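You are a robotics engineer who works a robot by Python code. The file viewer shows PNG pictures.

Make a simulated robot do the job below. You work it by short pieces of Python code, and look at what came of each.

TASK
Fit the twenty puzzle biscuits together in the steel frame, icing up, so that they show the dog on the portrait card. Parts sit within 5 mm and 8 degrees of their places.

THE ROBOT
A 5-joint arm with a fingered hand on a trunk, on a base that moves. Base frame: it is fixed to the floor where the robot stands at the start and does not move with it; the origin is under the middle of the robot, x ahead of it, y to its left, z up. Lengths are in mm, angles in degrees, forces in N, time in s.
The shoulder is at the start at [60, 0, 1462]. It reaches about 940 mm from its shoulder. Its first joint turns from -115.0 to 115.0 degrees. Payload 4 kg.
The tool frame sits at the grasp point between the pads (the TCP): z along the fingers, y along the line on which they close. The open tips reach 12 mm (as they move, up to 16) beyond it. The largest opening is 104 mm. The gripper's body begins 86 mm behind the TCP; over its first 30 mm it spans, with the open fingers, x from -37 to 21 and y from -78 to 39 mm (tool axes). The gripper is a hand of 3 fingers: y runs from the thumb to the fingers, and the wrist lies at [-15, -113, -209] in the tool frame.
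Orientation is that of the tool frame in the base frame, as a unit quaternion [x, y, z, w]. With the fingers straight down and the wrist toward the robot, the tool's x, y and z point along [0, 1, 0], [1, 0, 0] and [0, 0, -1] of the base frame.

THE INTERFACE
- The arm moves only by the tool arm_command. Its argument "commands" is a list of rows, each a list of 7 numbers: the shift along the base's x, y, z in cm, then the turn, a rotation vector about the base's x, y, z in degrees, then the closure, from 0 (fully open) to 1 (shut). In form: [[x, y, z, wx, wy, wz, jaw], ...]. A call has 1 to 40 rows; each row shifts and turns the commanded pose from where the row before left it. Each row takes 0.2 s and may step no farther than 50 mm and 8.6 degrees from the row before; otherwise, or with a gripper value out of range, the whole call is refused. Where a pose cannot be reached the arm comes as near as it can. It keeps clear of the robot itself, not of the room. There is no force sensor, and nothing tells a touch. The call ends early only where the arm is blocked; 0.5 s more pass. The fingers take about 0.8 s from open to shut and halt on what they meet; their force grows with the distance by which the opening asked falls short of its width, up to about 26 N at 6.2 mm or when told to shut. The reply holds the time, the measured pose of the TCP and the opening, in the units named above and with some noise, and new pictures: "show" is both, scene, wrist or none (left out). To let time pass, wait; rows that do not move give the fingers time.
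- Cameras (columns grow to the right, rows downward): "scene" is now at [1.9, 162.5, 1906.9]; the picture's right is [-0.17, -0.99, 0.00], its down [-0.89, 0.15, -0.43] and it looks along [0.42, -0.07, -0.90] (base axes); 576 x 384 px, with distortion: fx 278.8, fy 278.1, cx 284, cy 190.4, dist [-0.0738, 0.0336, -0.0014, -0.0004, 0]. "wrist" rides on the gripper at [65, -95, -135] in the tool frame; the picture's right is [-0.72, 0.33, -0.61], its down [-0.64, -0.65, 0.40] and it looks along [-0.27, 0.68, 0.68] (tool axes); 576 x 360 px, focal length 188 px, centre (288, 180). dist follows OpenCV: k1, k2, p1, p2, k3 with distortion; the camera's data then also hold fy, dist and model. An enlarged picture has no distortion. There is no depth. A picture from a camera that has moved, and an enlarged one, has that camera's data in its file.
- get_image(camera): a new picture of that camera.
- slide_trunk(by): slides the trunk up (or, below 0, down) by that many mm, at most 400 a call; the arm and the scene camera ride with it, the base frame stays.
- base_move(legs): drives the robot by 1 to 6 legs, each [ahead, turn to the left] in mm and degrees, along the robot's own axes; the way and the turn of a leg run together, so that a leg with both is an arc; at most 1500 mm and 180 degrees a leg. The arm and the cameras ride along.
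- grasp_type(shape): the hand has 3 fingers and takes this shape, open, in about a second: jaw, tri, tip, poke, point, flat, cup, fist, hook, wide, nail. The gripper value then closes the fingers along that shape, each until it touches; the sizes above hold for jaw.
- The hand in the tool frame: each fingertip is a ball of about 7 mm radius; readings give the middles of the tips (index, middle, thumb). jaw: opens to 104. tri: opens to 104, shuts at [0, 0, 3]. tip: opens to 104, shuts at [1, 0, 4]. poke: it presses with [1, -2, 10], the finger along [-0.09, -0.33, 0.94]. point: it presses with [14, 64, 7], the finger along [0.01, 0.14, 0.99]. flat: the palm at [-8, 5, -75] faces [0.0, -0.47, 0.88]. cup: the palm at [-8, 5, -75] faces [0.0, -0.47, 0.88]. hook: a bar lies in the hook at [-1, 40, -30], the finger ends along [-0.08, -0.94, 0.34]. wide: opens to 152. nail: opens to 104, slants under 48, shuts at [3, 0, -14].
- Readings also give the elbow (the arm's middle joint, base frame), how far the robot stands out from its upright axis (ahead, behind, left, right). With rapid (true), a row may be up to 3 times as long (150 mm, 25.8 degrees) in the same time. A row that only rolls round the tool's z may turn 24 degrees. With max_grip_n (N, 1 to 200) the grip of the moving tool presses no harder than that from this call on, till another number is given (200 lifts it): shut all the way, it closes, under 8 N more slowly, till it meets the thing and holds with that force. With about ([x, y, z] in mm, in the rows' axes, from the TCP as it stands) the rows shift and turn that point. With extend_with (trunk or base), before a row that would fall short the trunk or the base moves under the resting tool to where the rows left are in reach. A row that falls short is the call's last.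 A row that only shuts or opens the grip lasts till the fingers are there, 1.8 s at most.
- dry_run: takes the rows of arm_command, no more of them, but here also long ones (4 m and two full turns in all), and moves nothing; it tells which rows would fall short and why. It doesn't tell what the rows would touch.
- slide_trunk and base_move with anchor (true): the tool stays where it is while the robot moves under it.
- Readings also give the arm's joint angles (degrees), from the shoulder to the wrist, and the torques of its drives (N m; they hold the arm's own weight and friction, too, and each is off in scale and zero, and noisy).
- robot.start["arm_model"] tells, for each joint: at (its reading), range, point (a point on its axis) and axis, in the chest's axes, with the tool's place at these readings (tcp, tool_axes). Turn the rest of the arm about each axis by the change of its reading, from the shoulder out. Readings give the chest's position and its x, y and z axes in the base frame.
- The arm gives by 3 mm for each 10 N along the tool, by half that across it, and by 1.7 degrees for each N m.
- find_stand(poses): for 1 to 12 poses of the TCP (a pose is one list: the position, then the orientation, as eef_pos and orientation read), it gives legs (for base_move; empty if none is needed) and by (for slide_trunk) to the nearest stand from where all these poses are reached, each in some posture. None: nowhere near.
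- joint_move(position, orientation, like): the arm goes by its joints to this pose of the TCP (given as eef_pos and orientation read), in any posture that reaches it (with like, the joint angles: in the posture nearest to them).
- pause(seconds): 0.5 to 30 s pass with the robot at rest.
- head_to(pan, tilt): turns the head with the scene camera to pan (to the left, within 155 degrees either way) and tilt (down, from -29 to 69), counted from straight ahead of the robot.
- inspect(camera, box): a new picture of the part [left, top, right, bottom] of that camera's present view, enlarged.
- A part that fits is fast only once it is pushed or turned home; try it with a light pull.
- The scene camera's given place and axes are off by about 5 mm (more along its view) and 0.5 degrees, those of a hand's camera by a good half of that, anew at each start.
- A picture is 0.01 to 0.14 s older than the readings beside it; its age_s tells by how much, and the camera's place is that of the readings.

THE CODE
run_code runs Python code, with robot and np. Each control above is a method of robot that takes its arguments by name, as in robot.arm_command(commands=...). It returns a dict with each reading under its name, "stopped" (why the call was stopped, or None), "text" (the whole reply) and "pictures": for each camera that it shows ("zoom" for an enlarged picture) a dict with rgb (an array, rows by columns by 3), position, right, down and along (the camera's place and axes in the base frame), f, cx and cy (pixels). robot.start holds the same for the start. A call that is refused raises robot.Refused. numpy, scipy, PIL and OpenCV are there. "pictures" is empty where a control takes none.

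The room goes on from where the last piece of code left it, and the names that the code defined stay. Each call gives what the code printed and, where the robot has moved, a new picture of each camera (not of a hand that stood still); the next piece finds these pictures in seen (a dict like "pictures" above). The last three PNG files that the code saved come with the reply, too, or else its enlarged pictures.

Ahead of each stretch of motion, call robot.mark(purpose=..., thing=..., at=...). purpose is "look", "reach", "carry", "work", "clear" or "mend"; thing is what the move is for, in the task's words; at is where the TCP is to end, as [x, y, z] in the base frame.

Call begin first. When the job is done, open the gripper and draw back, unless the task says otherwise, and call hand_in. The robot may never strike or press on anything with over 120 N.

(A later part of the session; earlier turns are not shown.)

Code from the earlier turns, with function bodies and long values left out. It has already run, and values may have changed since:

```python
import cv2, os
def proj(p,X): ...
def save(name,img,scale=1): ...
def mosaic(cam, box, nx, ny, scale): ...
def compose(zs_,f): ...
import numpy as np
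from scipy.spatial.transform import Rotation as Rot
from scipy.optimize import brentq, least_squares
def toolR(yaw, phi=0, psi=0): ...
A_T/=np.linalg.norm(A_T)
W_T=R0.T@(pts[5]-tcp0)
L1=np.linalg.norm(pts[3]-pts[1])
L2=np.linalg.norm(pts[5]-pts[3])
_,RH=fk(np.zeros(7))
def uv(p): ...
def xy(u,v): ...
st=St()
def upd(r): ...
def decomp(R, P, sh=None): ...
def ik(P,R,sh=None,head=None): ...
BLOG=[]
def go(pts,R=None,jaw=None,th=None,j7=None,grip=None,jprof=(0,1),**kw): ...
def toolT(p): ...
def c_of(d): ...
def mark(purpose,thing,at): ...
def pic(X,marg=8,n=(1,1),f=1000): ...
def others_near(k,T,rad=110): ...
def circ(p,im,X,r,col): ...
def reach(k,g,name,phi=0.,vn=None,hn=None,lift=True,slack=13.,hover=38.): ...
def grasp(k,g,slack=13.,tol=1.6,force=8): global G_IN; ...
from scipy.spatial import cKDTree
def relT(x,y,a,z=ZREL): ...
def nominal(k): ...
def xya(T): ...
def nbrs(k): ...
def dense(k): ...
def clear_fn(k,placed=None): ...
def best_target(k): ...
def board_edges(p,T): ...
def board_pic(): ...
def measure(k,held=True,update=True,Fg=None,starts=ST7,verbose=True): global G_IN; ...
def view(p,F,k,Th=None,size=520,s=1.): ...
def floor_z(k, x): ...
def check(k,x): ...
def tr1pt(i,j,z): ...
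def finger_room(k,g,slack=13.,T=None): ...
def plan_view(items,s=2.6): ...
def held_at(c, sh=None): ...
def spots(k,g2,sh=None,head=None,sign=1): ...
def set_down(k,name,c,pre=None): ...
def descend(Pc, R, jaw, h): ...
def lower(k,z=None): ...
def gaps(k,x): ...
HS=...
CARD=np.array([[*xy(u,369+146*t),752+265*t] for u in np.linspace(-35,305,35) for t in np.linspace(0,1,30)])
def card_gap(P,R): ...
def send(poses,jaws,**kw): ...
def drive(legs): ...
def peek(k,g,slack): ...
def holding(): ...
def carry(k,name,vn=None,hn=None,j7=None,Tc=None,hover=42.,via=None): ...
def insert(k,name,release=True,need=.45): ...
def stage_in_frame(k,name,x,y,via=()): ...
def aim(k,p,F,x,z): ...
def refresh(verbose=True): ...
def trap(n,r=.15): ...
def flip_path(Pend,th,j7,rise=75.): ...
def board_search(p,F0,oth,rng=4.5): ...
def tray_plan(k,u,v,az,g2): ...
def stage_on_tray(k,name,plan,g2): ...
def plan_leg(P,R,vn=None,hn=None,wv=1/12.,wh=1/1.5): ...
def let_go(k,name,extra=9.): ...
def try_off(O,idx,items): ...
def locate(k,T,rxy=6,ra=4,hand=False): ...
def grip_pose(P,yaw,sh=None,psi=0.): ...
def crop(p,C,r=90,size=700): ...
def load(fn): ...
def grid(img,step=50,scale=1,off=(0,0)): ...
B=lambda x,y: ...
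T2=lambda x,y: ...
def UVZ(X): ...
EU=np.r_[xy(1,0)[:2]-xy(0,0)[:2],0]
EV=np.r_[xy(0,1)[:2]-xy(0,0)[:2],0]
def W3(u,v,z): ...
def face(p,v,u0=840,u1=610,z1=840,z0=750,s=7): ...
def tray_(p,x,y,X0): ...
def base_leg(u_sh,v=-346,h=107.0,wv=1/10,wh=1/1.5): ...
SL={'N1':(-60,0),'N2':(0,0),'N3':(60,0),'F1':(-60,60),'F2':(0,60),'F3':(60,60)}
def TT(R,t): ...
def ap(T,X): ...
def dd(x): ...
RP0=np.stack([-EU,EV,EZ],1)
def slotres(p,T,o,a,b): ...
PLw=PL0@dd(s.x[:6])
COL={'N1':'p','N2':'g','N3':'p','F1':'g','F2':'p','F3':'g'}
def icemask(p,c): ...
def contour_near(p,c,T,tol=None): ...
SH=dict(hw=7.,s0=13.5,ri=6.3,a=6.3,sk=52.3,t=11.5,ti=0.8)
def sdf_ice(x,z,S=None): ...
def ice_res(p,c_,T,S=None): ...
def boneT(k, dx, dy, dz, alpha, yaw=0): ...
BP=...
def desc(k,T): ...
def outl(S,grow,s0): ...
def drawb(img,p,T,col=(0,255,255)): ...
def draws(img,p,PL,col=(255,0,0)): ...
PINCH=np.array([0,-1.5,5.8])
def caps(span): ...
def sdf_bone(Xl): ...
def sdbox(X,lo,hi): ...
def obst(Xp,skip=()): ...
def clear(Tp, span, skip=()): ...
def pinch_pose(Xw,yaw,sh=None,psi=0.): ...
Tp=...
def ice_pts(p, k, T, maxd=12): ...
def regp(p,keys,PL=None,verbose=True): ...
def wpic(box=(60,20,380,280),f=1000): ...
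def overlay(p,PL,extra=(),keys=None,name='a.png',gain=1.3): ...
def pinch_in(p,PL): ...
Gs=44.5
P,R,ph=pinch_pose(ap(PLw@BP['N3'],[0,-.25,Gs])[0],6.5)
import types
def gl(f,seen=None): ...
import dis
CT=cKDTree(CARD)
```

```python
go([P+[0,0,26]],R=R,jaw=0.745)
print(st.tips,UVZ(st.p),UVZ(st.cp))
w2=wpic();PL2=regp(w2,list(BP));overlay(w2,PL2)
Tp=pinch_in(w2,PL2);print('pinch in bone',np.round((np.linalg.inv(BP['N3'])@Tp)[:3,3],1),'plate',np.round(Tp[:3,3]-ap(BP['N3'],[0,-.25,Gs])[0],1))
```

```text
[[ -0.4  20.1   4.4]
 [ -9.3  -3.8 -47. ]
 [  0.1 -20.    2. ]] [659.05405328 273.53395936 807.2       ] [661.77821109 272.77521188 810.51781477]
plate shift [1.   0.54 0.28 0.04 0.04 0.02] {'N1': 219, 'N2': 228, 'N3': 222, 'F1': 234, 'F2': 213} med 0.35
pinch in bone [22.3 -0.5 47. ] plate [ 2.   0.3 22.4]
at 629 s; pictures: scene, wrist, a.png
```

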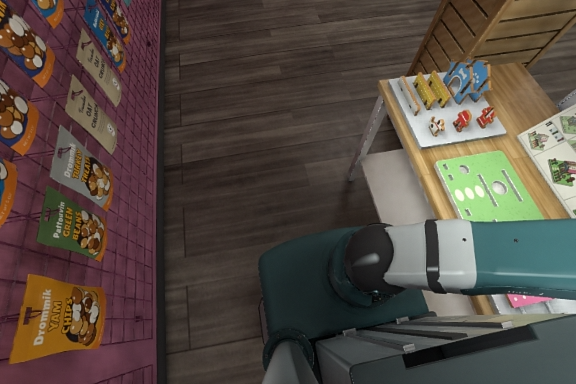

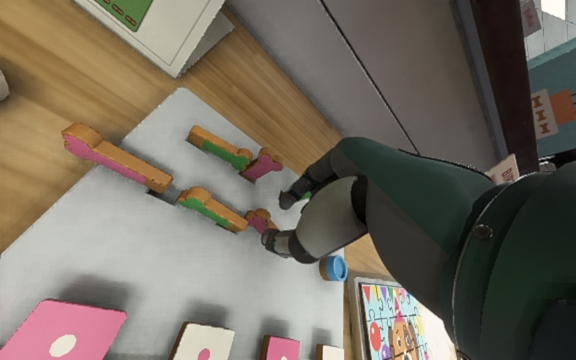

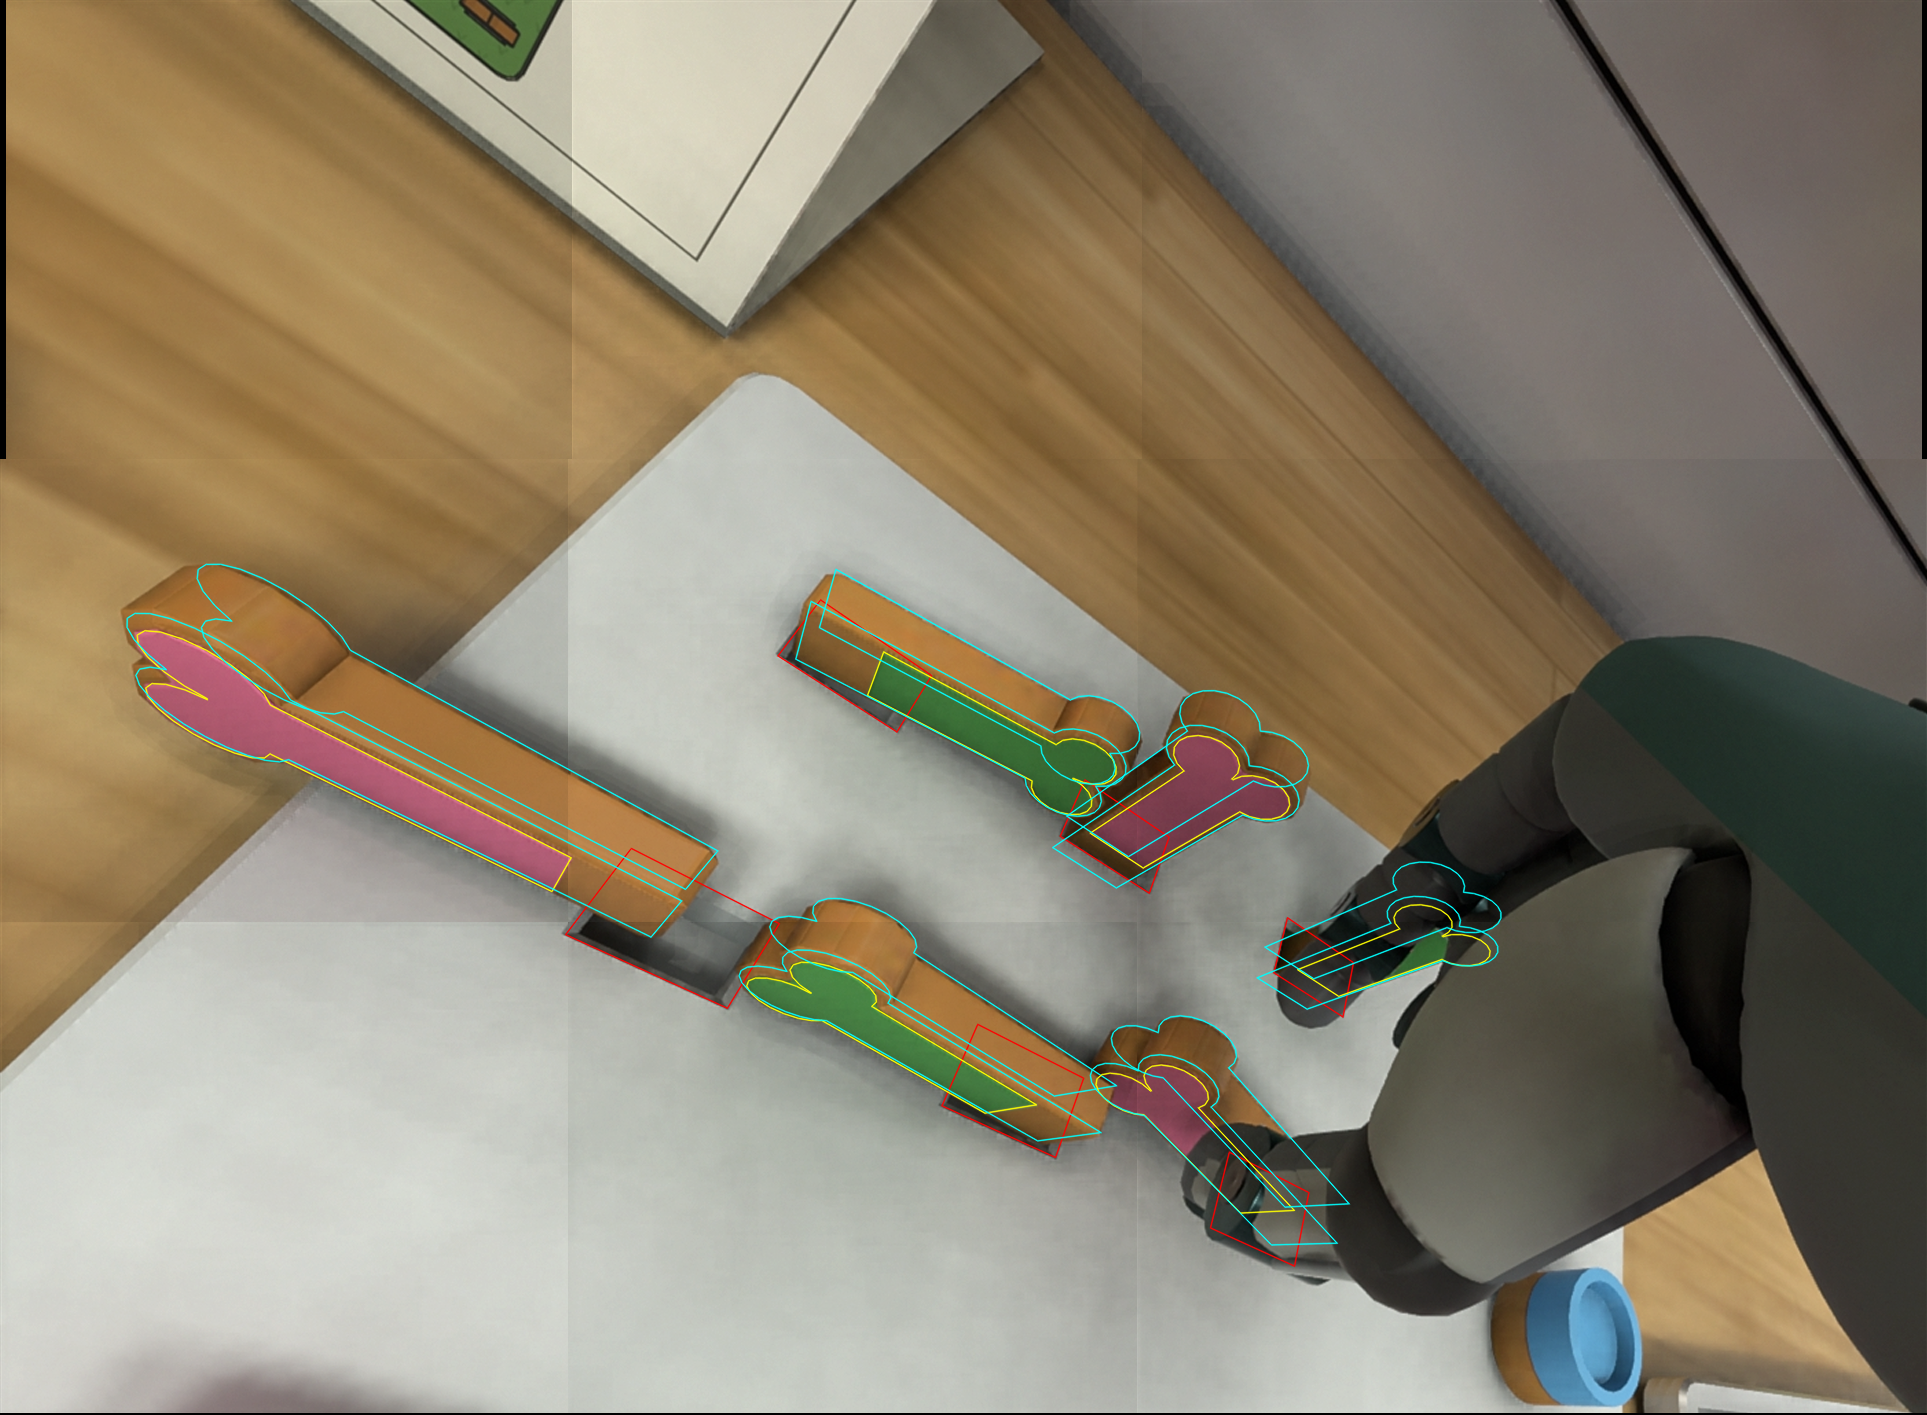

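```python
print(st.q)
err=Tp[:3,3]-ap(BP['N3'],[0,-.25,Gs])[0]
Pc=st.cp-RP0@(err*[0.6,0.6,1])+[0,0,0.8]
Rn,_=grip_pose(Pc,6.5)
go([Pc],R=Rn,n=5)
w3=wpic();PL3=regp(w3,list(BP));overlay(w3,PL3)
Tp=pinch_in(w3,PL3);print('pinch in bone',np.round((np.linalg.inv(BP['N3'])@Tp)[:3,3],1),'plate',np.round(Tp[:3,3]-ap(BP['N3'],[0,-.25,Gs])[0],1),st.tips,st.q)
print(clear(Tp@TT(np.eye(3),-PINCH),25,('N3',)))
```

```text
[110.1  47.2   0.   92.8   0.    3.  -10.1]
plate shift [-1.95 -0.07  1.38  0.05 -0.04  0.  ] {'N1': 206, 'N2': 249, 'N3': 283, 'F1': 238, 'F2': 204, 'F3': 50} med 0.36
pinch in bone [ 1.1  0.9 45.4] plate [-0.4  1.3  1.2] [[ -0.4  20.1   4.4]
 [ -8.9  -4.  -46.3]
 [ -0.5 -21.1   3.1]] [109.8  49.7   0.   92.3   0.    0.9 -10. ]
{'N2': (3.0, 'th'), 'F2': (10.2, 'idx'), 'F3': (11.9, 'idx'), 'plate': (6.5, 'idx'), 'table': (22.5, 'idx')}
at 630 s; pictures: scene, wrist, a.png
```

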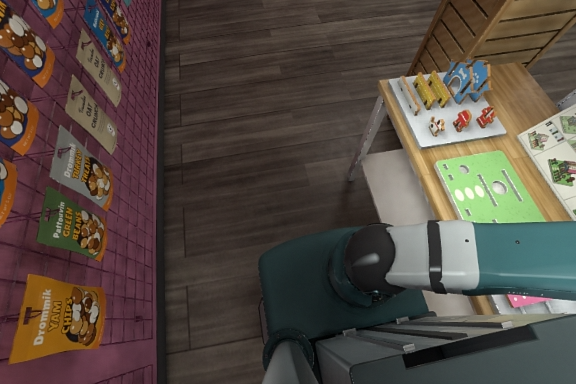

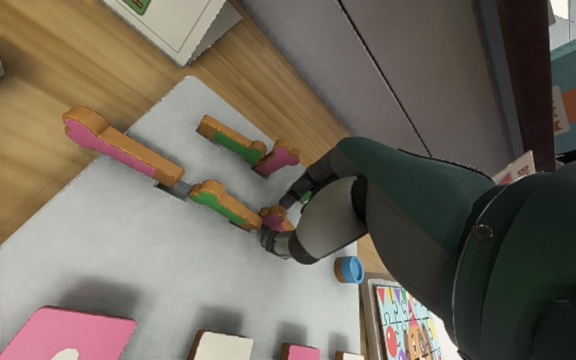

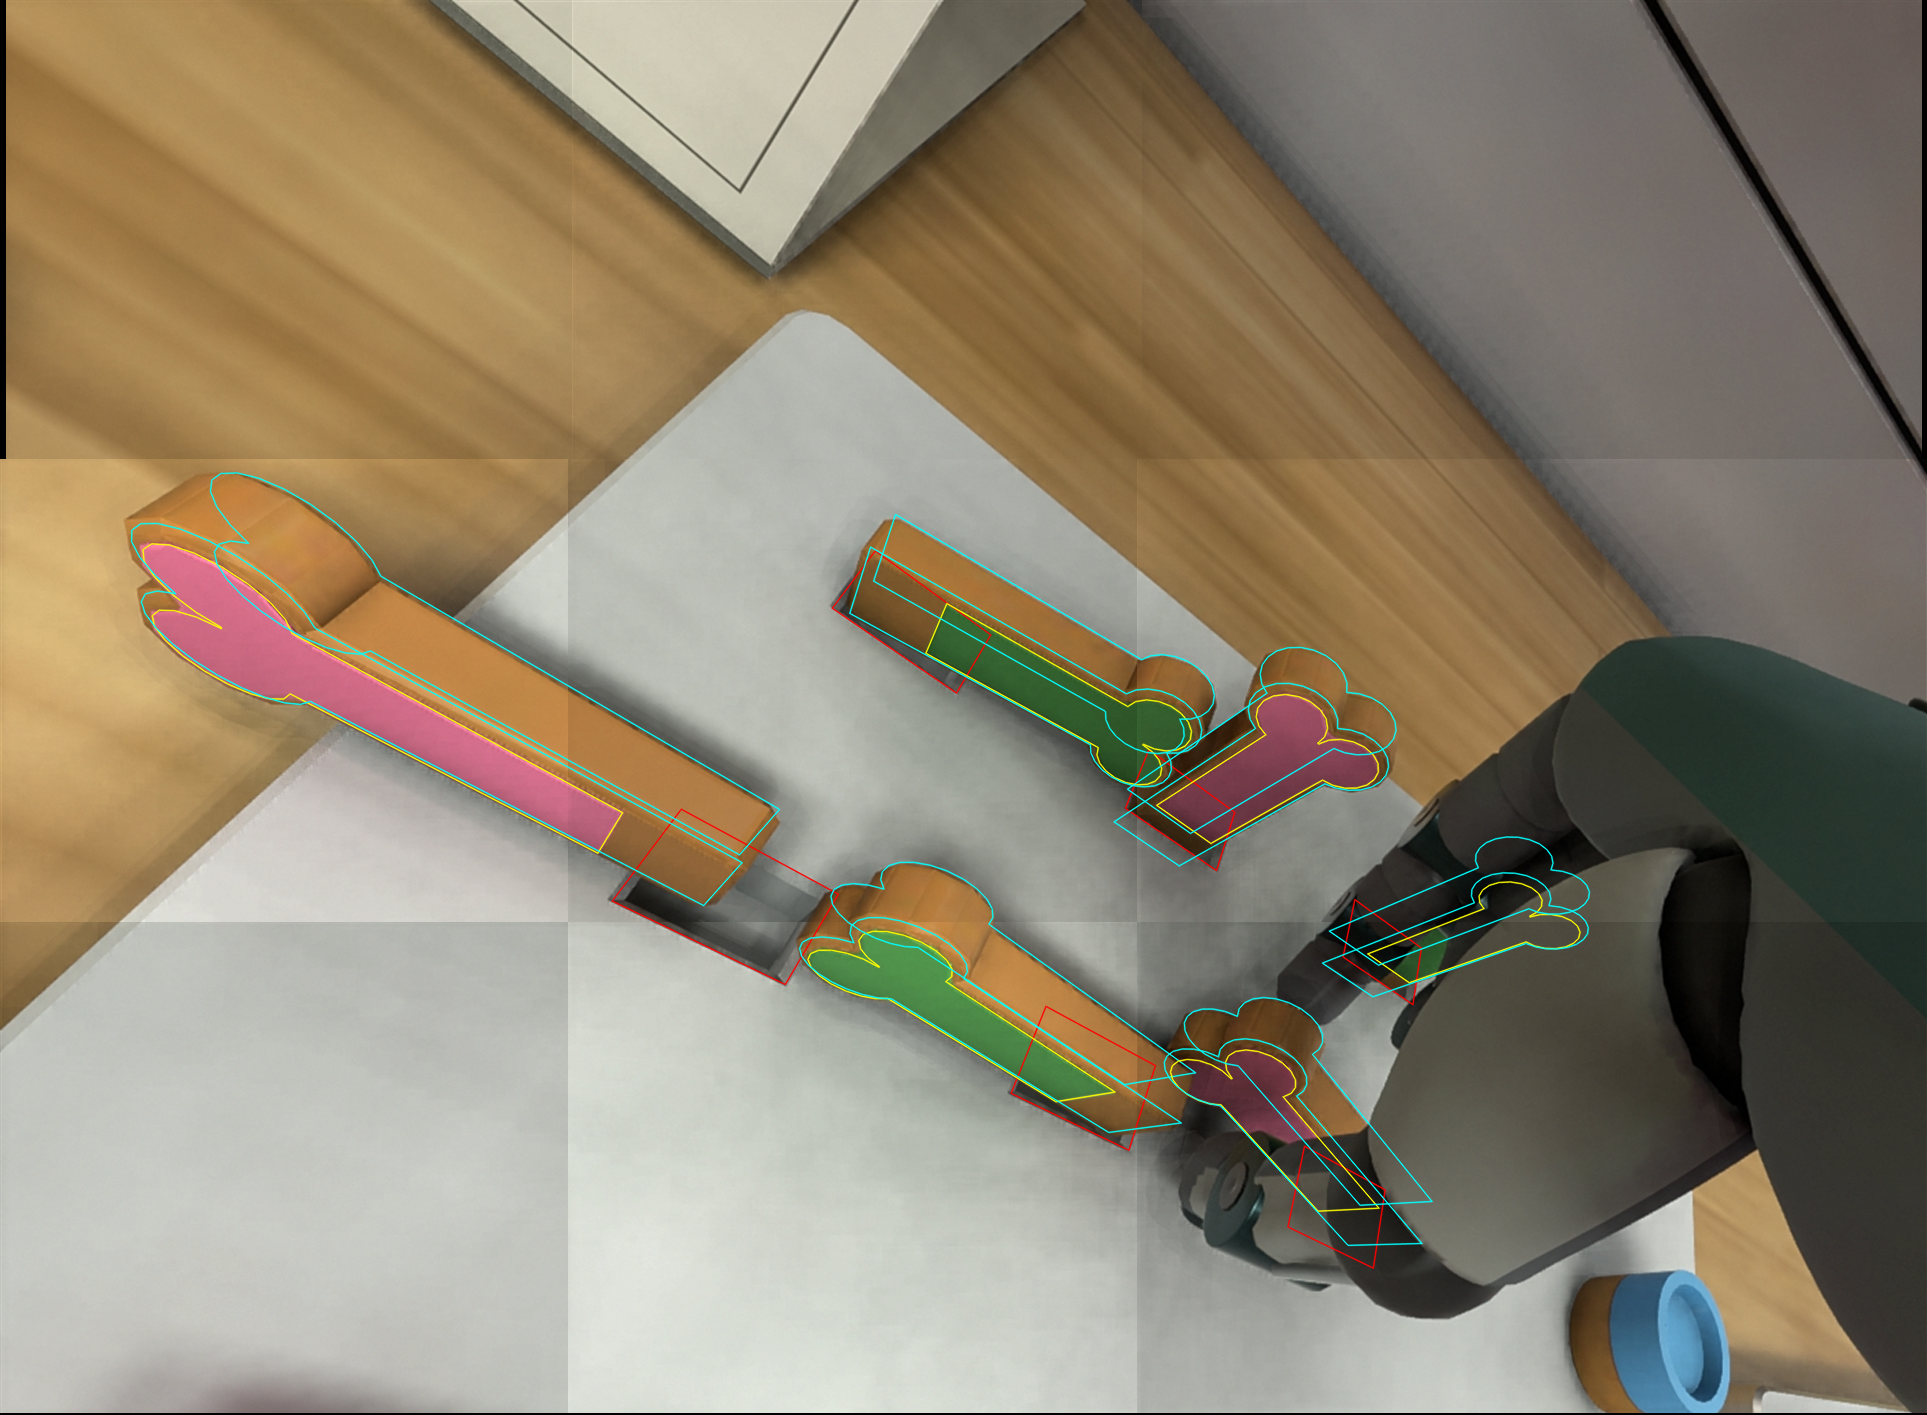

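```python
r=send([(st.cp,st.cR)],[1.0],max_grip_n=1)
print(st.tips,np.linalg.norm(st.tips[0]-st.tips[2]),r['time'] if r else None)
def fit_held(p,k,T0,sig=(3,1.5,3,3,30,3),maxd=25):
    c=ice_pts(p,k,T0,maxd);C0=TT(np.eye(3),[0,0,48.])
    f=lambda x:T0@C0@dd(x)@np.linalg.inv(C0)
    def res(x): return np.r_[ice_res(p,c,f(x)),x/np.array(sig)*3]
    x=np.zeros(6)
    for ls,fs_ in (('soft_l1',2.),('cauchy',1.)): s=least_squares(res,x,loss=ls,f_scale=fs_);x=s.x
    print('held fit',len(c),np.round(x,1),'med %.2f'%np.median(np.abs(s.fun[:-6])))
    return f(x)
def handzoom(p,PL,Tb,name='b.png',keys=()):
    im=np.clip(p['rgb'].astype(float)*1.7,0,255).astype(np.uint8);raw=im.copy();draws(im,p,PL);drawb(im,p,Tb,(255,0,255))
    for k in keys: drawb(im,p,PL@BP[k])
    q=proj(p,ap(toolT(p),PINCH))[0].astype(int);sl_=np.s_[max(0,q[1]-220):q[1]+280,max(0,q[0]-280):q[0]+200]
    save(name,np.hstack([raw[sl_],im[sl_]]),1.9)
w4=wpic();PL4=regp(w4,['N1','N2','F1','F2']);Tb=fit_held(w4,'N3',PL4@BP['N3']);desc('N3',np.linalg.inv(PL4)@Tb);handzoom(w4,PL4,Tb)
print('pinch in bone',np.round(ap(np.linalg.inv(Tb)@toolT(w4),PINCH),1))
```

```text
[[  0.7   8.7   3.8]
 [ -9.5  -3.7 -47.2]
 [  0.5 -14.8   2.3]] 23.548672998706316 631.9
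plate shift [-1.89 -0.17  1.41  0.03  0.01  0.02] {'N1': 207, 'N2': 249, 'F1': 229, 'F2': 203} med 0.35
held fit 382 [ 0.1  0.2 -2.3 -0.6 -8.3 -4.5] med 0.72
N3 foot [12.7 -1.1 11.4] head [-38.1  10.   14.1] incl -87.0 normal yaw -12.5 tilt 2.0
pinch in bone [[ 1.   0.6 47.7]]
at 632 s; pictures: scene, wrist, b.png
```

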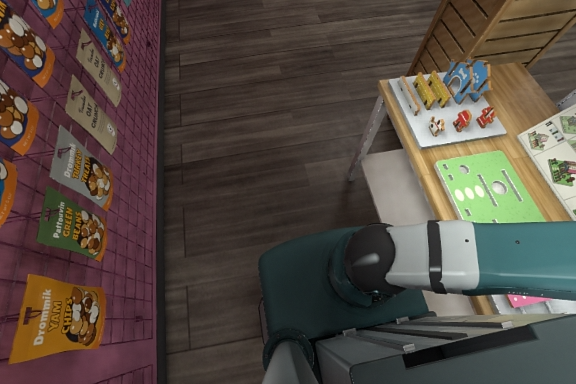

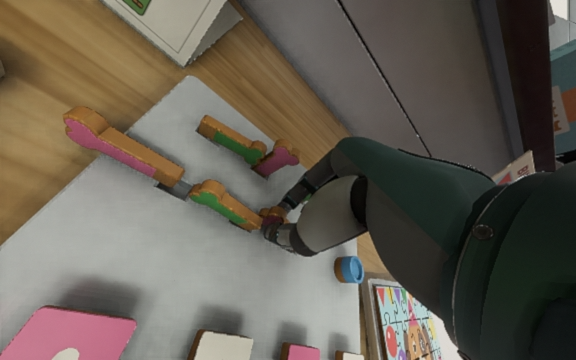

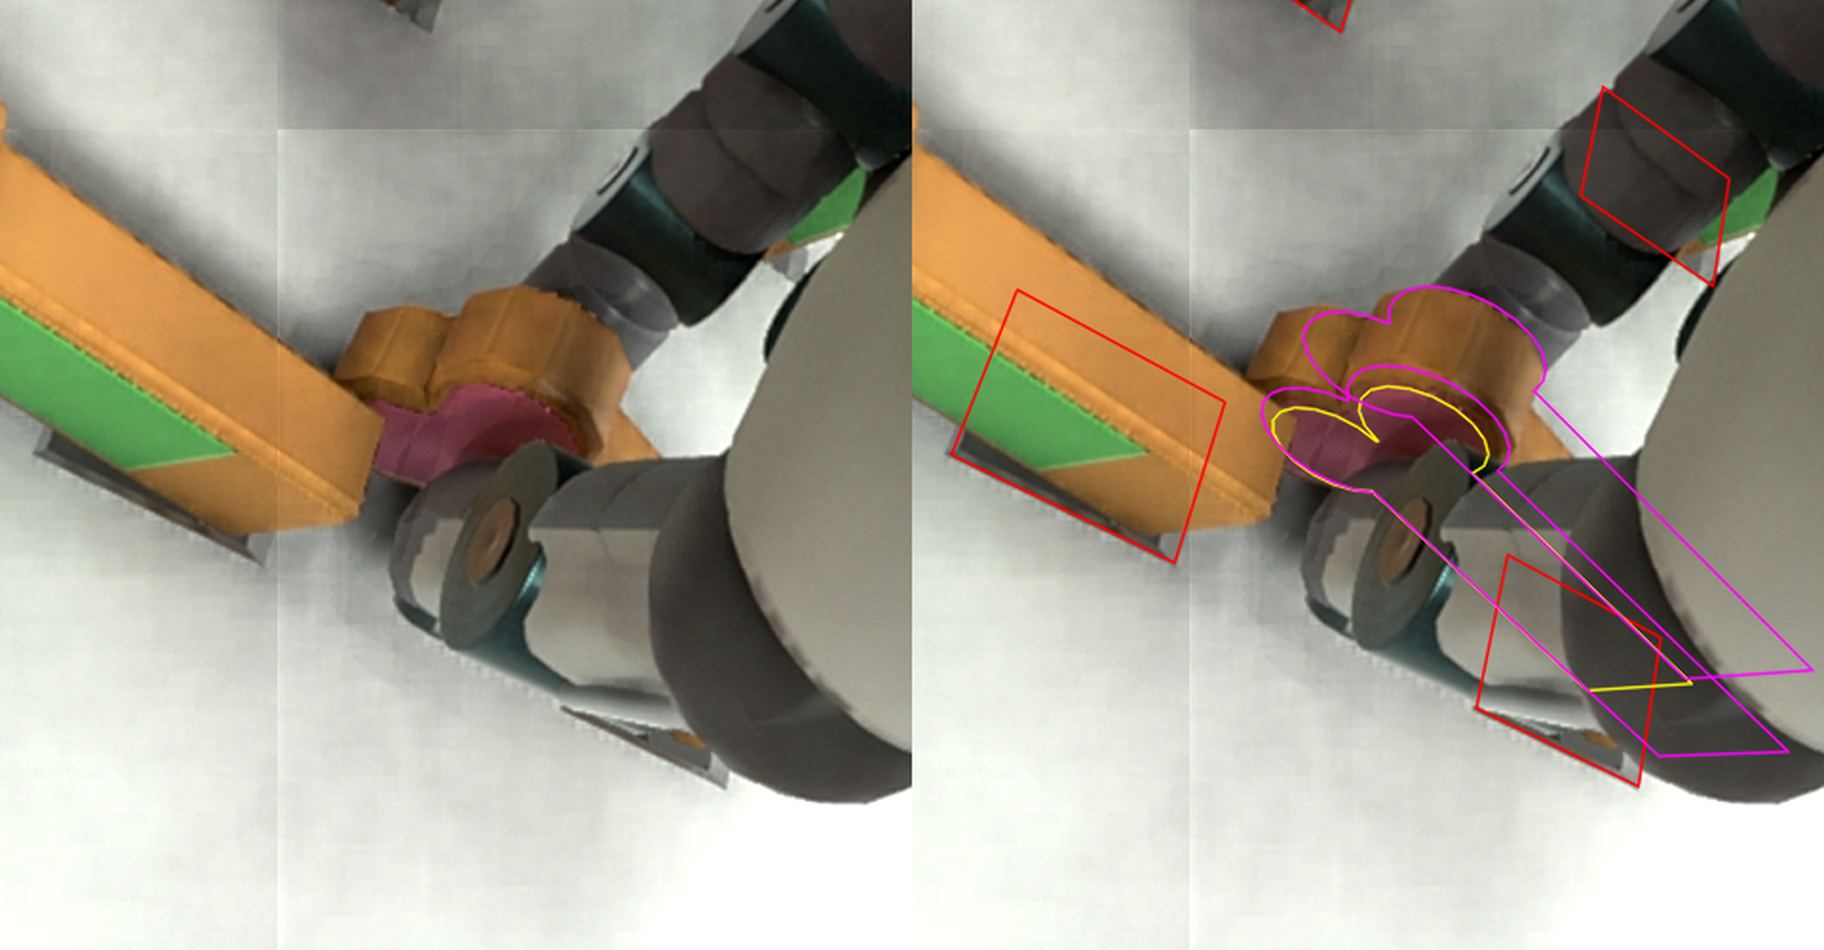

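```python
def sdf_r(Xl,rb=1.0):
    x,y,z=Xl[...,0],Xl[...,1],Xl[...,2]
    dx=np.abs(x)-8.5;dz=np.maximum(-z,z-SH['sk'])
    box=np.hypot(np.maximum(dx,0),np.maximum(dz,0))+np.minimum(np.maximum(dx,dz),0)
    d2=np.minimum(box,np.hypot(np.abs(x)-SH['a'],z-SH['sk'])-SH['ri']-1.5)+rb;dy=np.abs(y)-5+rb
    return np.hypot(np.maximum(d2,0),np.maximum(dy,0))+np.minimum(np.maximum(d2,dy),0)-rb
def rays_of(p,c_): 
    d=p['along'][None]+np.outer((c_[:,0]-p['cx'])/p['f'],p['right'])+np.outer((c_[:,1]-p['cy'])/p['f'],p['down']);return d/np.linalg.norm(d,axis=1)[:,None]
def sil_res(p,c_,T):
    Ti=np.linalg.inv(T);o=ap(Ti,p['position'])[0];d=rays_of(p,c_)@Ti[:3,:3].T
    ys=np.linspace(-5,5,21);k=(ys[None]-o[1])/d[:,1:2];X=o+d[:,None]*k[...,None]
    return sdf_r(X).min(1)*p['f']/k[:,10]
def thumb_mask(p,marg=5):
    m=np.zeros(p['rgb'].shape[:2],np.uint8);Tt=toolT(p);ty=st.tips[2][1];k=-ty-24.3
    tt=np.array([0.5,-25.6-k,4.8]);tip_=np.array([1,-32-k*.7,-13]);tm=np.array([1,-35-k*.45,-43]);tb=np.array([0,-38,-85.])
    for a,b,r1,r2 in ((tt,tip_,8.5,10.5),(tip_,tm,10.5,11.5),(tm,tm*.45+tb*.55,13,22),(tm*.45+tb*.55,tb,22,24)):
        for t in np.linspace(0,1,8):
            X=ap(Tt,a+(b-a)*t)[0];q=proj(p,X)[0];cv2.circle(m,(int(q[0]),int(q[1])),int(p['f']*(r1+(r2-r1)*t)/((X-p['position'])@p['along']))+marg,1,-1)
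    return m
def bone_mask(p,T,grow=0):
    m=np.zeros(p['rgb'].shape[:2],np.uint8);o=outl(SH,1.6,0)
    for y in np.linspace(-5.5,5,12): cv2.fillPoly(m,[np.round(proj(p,ap(T,np.c_[o[:,0],np.full(len(o),y),o[:,1]]))).astype(np.int32)],1)
    return cv2.dilate(m,np.ones((2*grow+1,2*grow+1))) if grow else m
def held_obs(p,k,T0,PL,grow=25):
    im=cv2.GaussianBlur(p['rgb'].astype(np.float32),(0,0),0.7)+2
    brown=((im[...,0]/im[...,2]>1.75)&(im[...,0]/im[...,1]>1.15)&(im[...,1]/im[...,2]>1.1));ice=icemask(p,COL[k])
    bad=thumb_mask(p)
    for j in BP:
        if j!=k: bad|=bone_mask(p,PL@BP[j],5)
    roi=bone_mask(p,T0,grow)&(1-bad)
    def cont(m):
        m=cv2.morphologyEx(cv2.morphologyEx(m.astype(np.uint8),cv2.MORPH_CLOSE,np.ones((3,3))),cv2.MORPH_OPEN,np.ones((3,3)))
        cs,_=cv2.findContours(cv2.resize(m&bone_mask(p,T0,grow+6),None,fx=2,fy=2,interpolation=cv2.INTER_NEAREST),cv2.RETR_EXTERNAL,cv2.CHAIN_APPROX_NONE)
        cs=[c[:,0] for c in cs if cv2.contourArea(c)>300]
        if not cs: return np.zeros((0,2))
        c_=(np.vstack(cs)+.5)/2-.5;ii=np.clip(np.round(c_).astype(int),0,[m.shape[1]-1,m.shape[0]-1]);c_=c_[roi[ii[:,1],ii[:,0]]>0]
        return c_[::max(1,len(c_)//200)]
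    return cont(brown|ice),cont(ice)
def fit_held(p,k,T0,PL,sig=(3,2,3,3,30,3),angs=(0,),grow=25):
    cs,ci=held_obs(p,k,T0,PL,grow);C0=TT(np.eye(3),[0,0,48.]);f=lambda x:T0@C0@dd(x)@np.linalg.inv(C0)
    def res(x): return np.r_[sil_res(p,cs,f(x)),ice_res(p,ci,f(x)) if len(ci) else [],x/np.array(sig)*4]
    best=None
    for a in angs:
        x=np.zeros(6);x[4]=a
        for ls,fs_ in (('soft_l1',2.),('cauchy',1.5)): s=least_squares(res,x,loss=ls,f_scale=fs_,diff_step=None,x_scale=1.);x=s.x
        if best is None or s.cost<best.cost: best=s
    print('held fit',len(cs),len(ci),np.round(best.x,1),'med %.2f'%np.median(np.abs(best.fun[:-6])))
    p['_c']=np.vstack([cs,ci]);return f(best.x)
def handzoom(p,PL,Tb,name='b.png',keys=()):
    im=np.clip(p['rgb'].astype(float)*1.7,0,255).astype(np.uint8);raw=im.copy();draws(im,p,PL);drawb(im,p,Tb,(255,0,255))
    for k in keys: drawb(im,p,PL@BP[k])
    for c in p.get('_c',[]): im[int(round(c[1])),int(round(c[0]))]=(0,255,0)
    q=proj(p,ap(toolT(p),PINCH))[0].astype(int);sl_=np.s_[max(0,q[1]-220):q[1]+280,max(0,q[0]-280):q[0]+200]
    save(name,np.hstack([raw[sl_],im[sl_]]),1.9)
Tb=fit_held(w4,'N3',PL4@BP['N3'],PL4);desc('N3',np.linalg.inv(PL4)@Tb);handzoom(w4,PL4,Tb,'a.png')
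GI=np.linalg.inv(toolT(w4))@Tb;print('pinch in bone',np.round(ap(np.linalg.inv(GI),PINCH),1))
Pc=st.cp+[0,0,14]+EU*-2;Rn,_=grip_pose(Pc,6.5)
go([Pc],R=Rn,n=4)
w5=wpic();PL5=regp(w5,['N1','N2','F1','F2']);Tb=fit_held(w5,'N3',toolT(w5)@GI,PL5,angs=(0,10,20));desc('N3',np.linalg.inv(PL5)@Tb);handzoom(w5,PL5,Tb)
print('pinch in bone',np.round(ap(np.linalg.inv(Tb)@toolT(w5),PINCH),1),st.tips)
```

```text
held fit 289 318 [ 0.4 -1.8  0.5  0.5  1.2 -0.8] med 0.94
N3 foot [ 8.7 -1.5  4.4] head [-41.    8.5  15.6] incl -77.5 normal yaw -11.0 tilt -1.5
pinch in bone [[ 0.8  2.5 45. ]]
plate shift [-2.05  0.38  1.22  0.11  0.04  0.09] {'N1': 209, 'N2': 235, 'F1': 242, 'F2': 223} med 0.33
held fit 206 241 [-1.2  1.  -0.6 -0.2  2.5 -2.4] med 1.00
N3 foot [12.  -2.3 15.7] head [-37.2   7.9  29.1] incl -75.1 normal yaw -11.9 tilt 0.7
pinch in bone [[ 2.   1.6 45.7]] [[  0.7   8.7   3.8]
 [ -9.3  -4.4 -49.5]
 [  0.5 -14.8   2.3]]
at 633 s; pictures: scene, wrist, a.png, b.png
```

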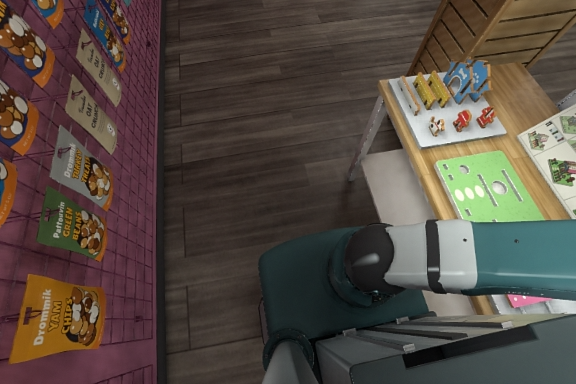

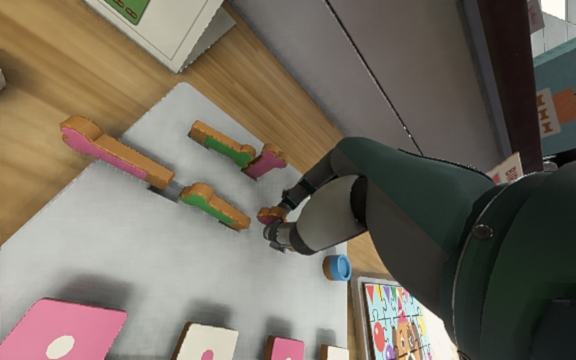

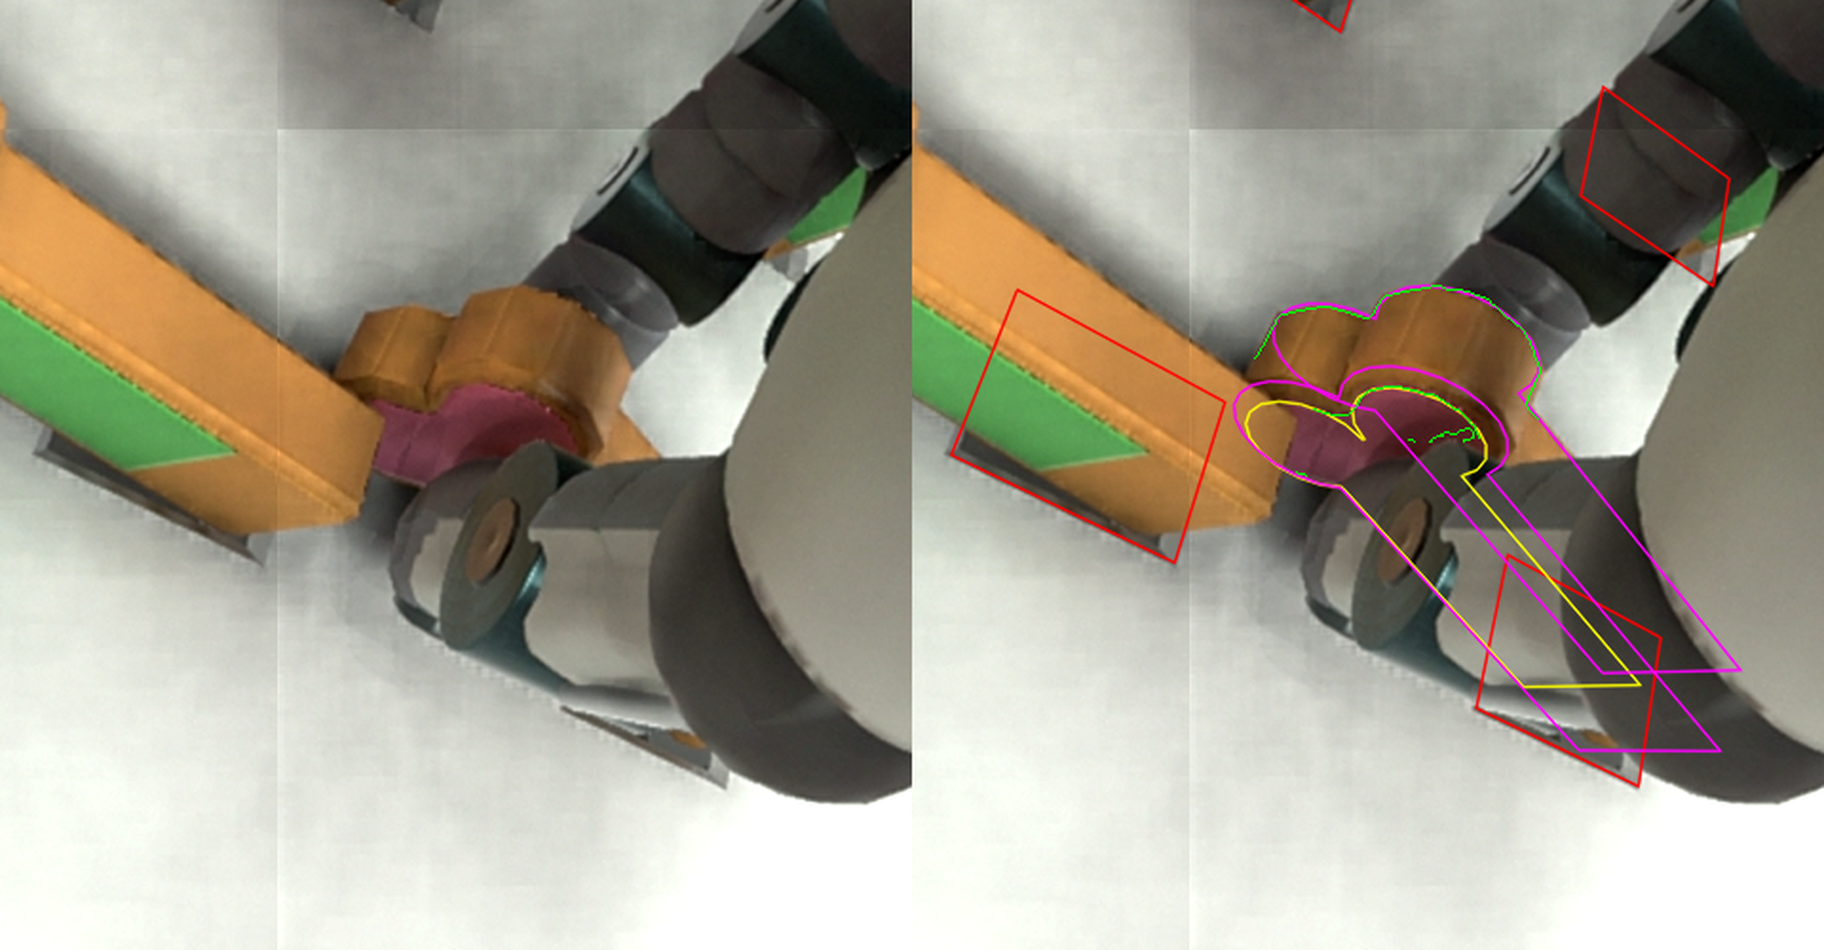

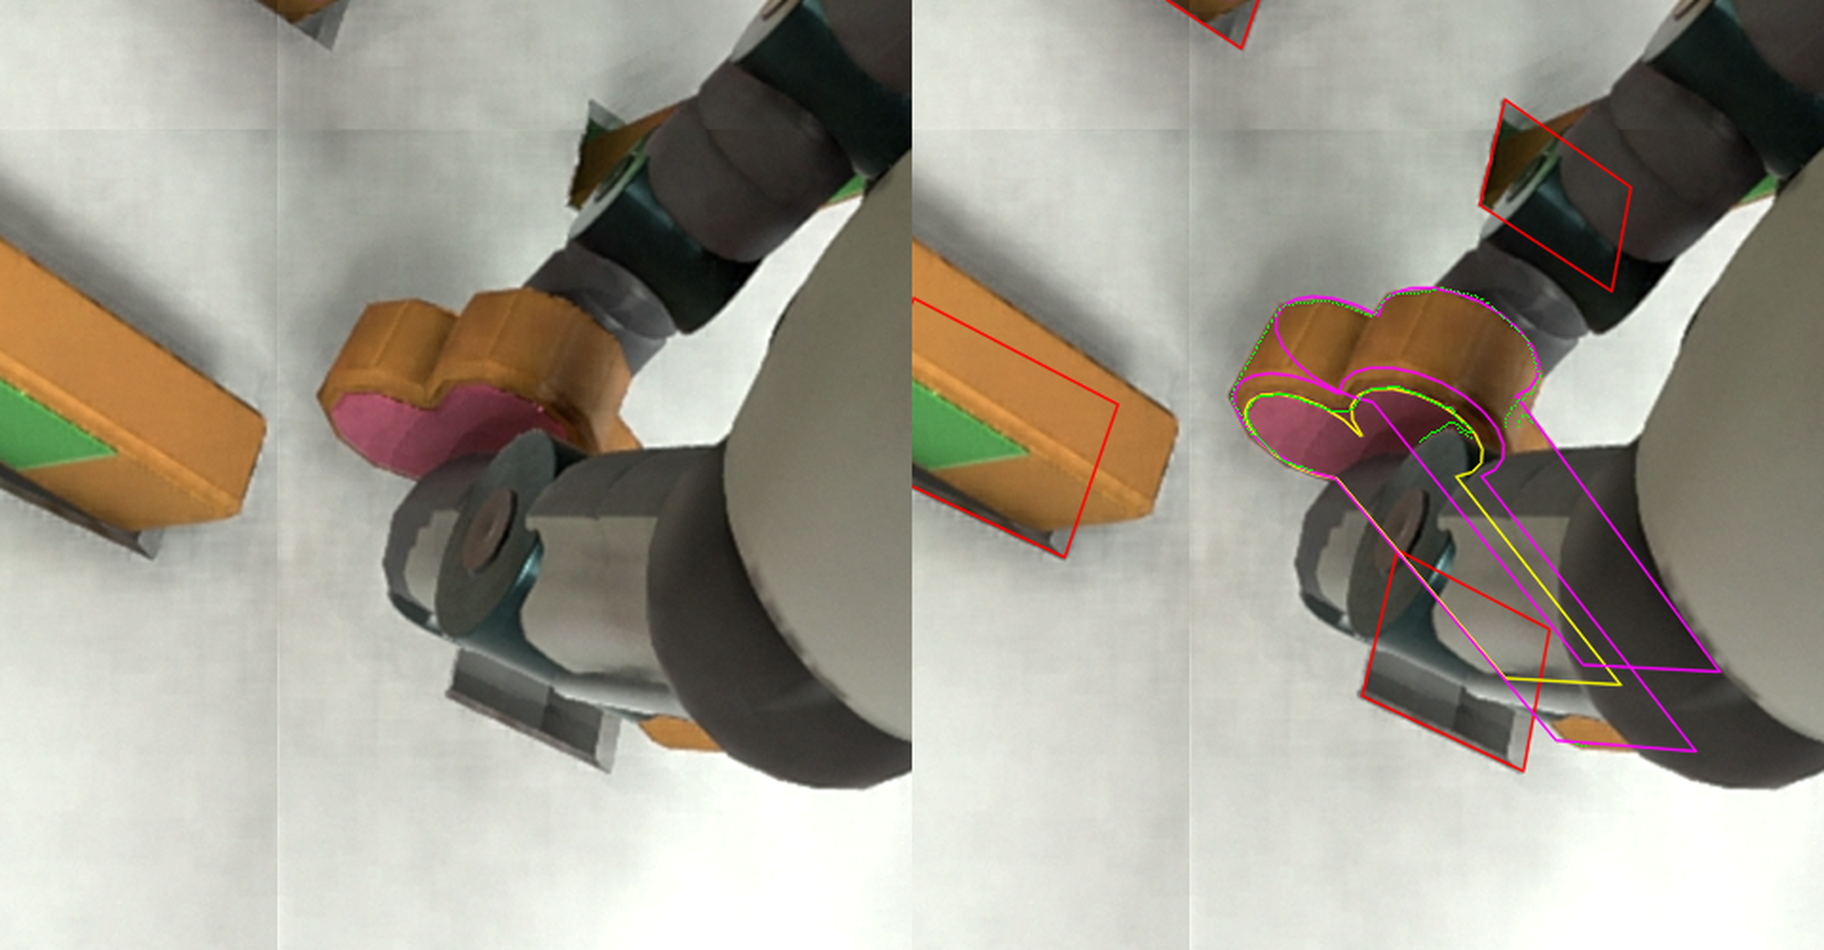

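```python
def near(f=1000): return compose(mosaic('wrist',[225,185,325,275],1,1,1),f)
n0=near();r=robot.pause(seconds=3);upd(r);n1=near()
save('a.png',np.clip(np.hstack([n0['rgb'],n1['rgb']])*1.5,0,255),1.8)
for n_ in (n0,n1):
    T_=fit_held(n_,'N3',toolT(n_)@np.linalg.inv(toolT(w5))@Tb,PL5,angs=(0,10));desc('N3',np.linalg.inv(PL5)@T_)
print(st.tips,r['time'])
```

```text
held fit 261 217 [ 0.3 -0.2  0.3  0.2 -0.  -0.3] med 0.99
N3 foot [11.8 -2.3 16.2] head [-37.5   7.7  29.5] incl -75.1 normal yaw -11.8 tilt 1.1
held fit 202 228 [ 0.2 -0.1  0.1  0.2 -0.6 -0.3] med 0.94
N3 foot [12.1 -1.9 16.5] head [-37.2   8.1  29.4] incl -75.7 normal yaw -11.7 tilt 1.1
[[  0.7   8.7   3.8]
 [ -9.3  -4.4 -49.5]
 [  0.5 -14.8   2.3]] 636.2
at 636 s; pictures: scene, wrist
```

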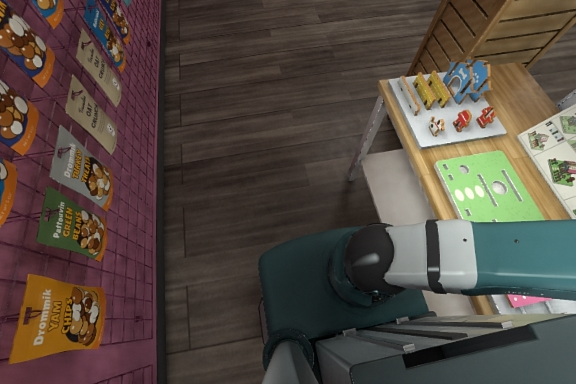

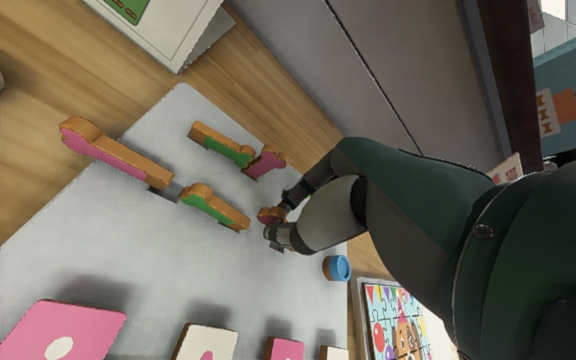

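```python
GI=np.linalg.inv(toolT(n1))@T_
print('pinch in bone',np.round(ap(np.linalg.inv(GI),PINCH),1),'normal in tool',np.round(GI[:3,1],3),'axis',np.round(GI[:3,2],3))
print([(b[0],b[1],b[2]) for b in BLOG][-25:])
def put_pose(k,GI,sh=None,dx=0,dz=0,PL=None,tilt=0.,yaw=0.,sgn=-1):
    # bone's plane along the row; in-plane angle follows from the arm's 5 joints; lowest foot corner at (dx,0,dz) of the slot
    PL=PLw if PL is None else PL
    def mk(g):
        Rb=Rot.from_euler('yxz',[g,tilt,yaw],degrees=True).as_matrix();c=Rb@np.array([sgn*8.5,0,0])
        return TT(Rb,np.array([SL[k][0]+dx,SL[k][1],dz])-c)
    def f(g):
        T=PL@mk(g)@np.linalg.inv(GI);return decomp(T[:3,:3],T[:3,3],sh)[2]
    g=brentq(f,-50,50);return PL@mk(g)@np.linalg.inv(GI),mk(g),g
for ush in (40,20,0,-20,-40):
    leg,sh1,h1,c1=base_leg(ush,v=-335,h=107.3)
    T,Tb_,g=put_pose('N3',GI,sh1,dx=-6,dz=-8);k_=ik(T[:3,3],T[:3,:3],sh1,h1)
    print(ush,leg,np.round(uv(sh1)),round(h1,1),'gamma %.1f'%g,k_,clear(np.linalg.inv(PLw)@T,25,('N3',)))
```

```text
pinch in bone [[ 1.8  1.7 45.6]] normal in tool [ 0.013  1.    -0.024] axis [ 0.938 -0.02  -0.347]
[([[-368.4, 0.9]], -369.6, 0.9), ([[235.1, 0.0]], 236.7, 1.5), ([[-533.7, 0.3]], -545.4, 0.3), ([[449.3, 0.2]], 448.1, -0.2), ([[-529.5, 0.6]], -520.8, 0.8), ([[499.2, -0.5]], 479.6, 0.2), ([[-195.9, 0.6]], -192.2, -0.4), ([[-565.5, 0.1]], -559.8, -0.0), ([[708.2, -0.1]], 722.1, 1.3), ([[135.1, -0.3]], 132.5, -0.0), ([[-427.6, 0.7]], -416.1, 1.5), ([[463.0, -0.8]], 468.5, -0.2), ([[-804.0, 0.3]], -792.3, 0.2), ([[317.0, -0.3]], 315.7, -1.4), ([[-478.7, 0.5]], -462.4, 0.2), ([[330.0, -0.9]], 333.2, 0.1), ([[776.7, -0.6]], 764.3, 0.7), ([[-435.5, 2.2]], -438.1, 0.1), ([[-650.4, -0.1]], -669.4, -0.6), ([[721.1, -0.2]], 724.9, -1.1), ([[21.1, 0.8]], 23.0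, 1.4), ([[-413.0, -0.2]], -420.9, -1.0), ([[603.8, 0.4]], 596.5, 0.4), ([[-58.0, 0.0]], -57.3, -0.9), ([[754.0, 1.1]], 773.6, 0.3)]
40 [-839.0, 0.3] [  40. -335.] 107.4 gamma -28.3 {'j1': np.float64(47.3), 'j2': np.float64(84.9), 'j4': np.float64(27.4), 'j6': np.float64(15.9), 'j7': np.float64(57.0), 'd': 678, 'err': np.float64(0.0)} {'F3': (14.2, 'idx')}
20 [-859.0, 0.4] [  20. -335.] 107.4 gamma -26.7 {'j1': np.float64(46.4), 'j2': np.float64(89.4), 'j4': np.float64(18.9), 'j6': np.float64(18.8), 'j7': np.float64(58.5), 'd': 689, 'err': np.float64(0.0)} {'F3': (14.0, 'idx')}
0 [-879.0, 0.4] [   0. -335.] 107.4 gamma -25.1 {'j1': np.float64(45.6), 'j2': np.float64(99.3), 'j4': np.float64(0.0), 'j6': np.float64(26.7), 'j7': np.float64(60.0), 'd': 699, 'err': np.float64(0.0)} {'F3': (13.8, 'idx')}
-20 [-899.0, 0.4] [ -20. -335.] 107.4 gamma -23.4 {'j1': np.float64(44.7), 'j2': np.float64(99.5), 'j4': np.float64(0.0), 'j6': np.float64(25.3), 'j7': np.float64(61.4), 'd': 710, 'err': np.float64(-0.0)} {'F3': (13.7, 'idx')}
-40 [-919.0, 0.4] [ -40. -335.] 107.4 gamma -21.6 {'j1': np.float64(43.9), 'j2': np.float64(99.8), 'j4': np.float64(0.0), 'j6': np.float64(23.8), 'j7': np.float64(62.9), 'd': 721, 'err': np.float64(0.0)} {'F3': (13.7, 'idx')}
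at 636 s; pictures: none, as the robot has not moved
```

```python
leg,sh1,h1,c1=base_leg(35,v=-335,h=107.3)
T,Tb_,g=put_pose('N3',GI,sh1,dx=-5,dz=-8)
mark('mend','right-hand near bone biscuit',T[:3,3])
Pc=st.cp+[0,0,85]-EV*15;Rn,_=grip_pose(Pc,10)
go([st.cp+[0,0,45],Pc],R=Rn)
drive([leg]);print(uv(st.sh),st.head,UVZ(st.p),st.tips)
T,Tb_,g=put_pose('N3',GI,None,dx=-5,dz=-8);print(g,ik(T[:3,3],T[:3,:3]))
T,Tb_,g=put_pose('N3',GI,None,dx=-5,dz=22);print(g,ik(T[:3,3],T[:3,:3]),UVZ(T[:3,3]))
```

```text
drive ([[-844.0, 0.4]], -877.2, 1.0, 0.62) base uv [ -58. -334.] head 107.6 
[   1.85985824 -334.49141483] 107.61959903394603 [-209.30476306  259.46214055  885.5       ] [[  0.7   8.7   3.8]
 [ -9.3  -4.4 -49.5]
 [  0.5 -14.8   2.3]]
-25.22926530179533 {'j1': np.float64(45.9), 'j2': np.float64(96.0), 'j4': np.float64(6.4), 'j6': np.float64(23.7), 'j7': np.float64(59.8), 'd': 697, 'err': np.float64(0.0)}
-25.231577960078603 {'j1': np.float64(45.9), 'j2': np.float64(89.7), 'j4': np.float64(14.0), 'j6': np.float64(22.4), 'j7': np.float64(59.8), 'd': 693, 'err': np.float64(0.0)} [639.39592652 266.3482026  837.03823701]
at 642 s; pictures: scene, wrist
```

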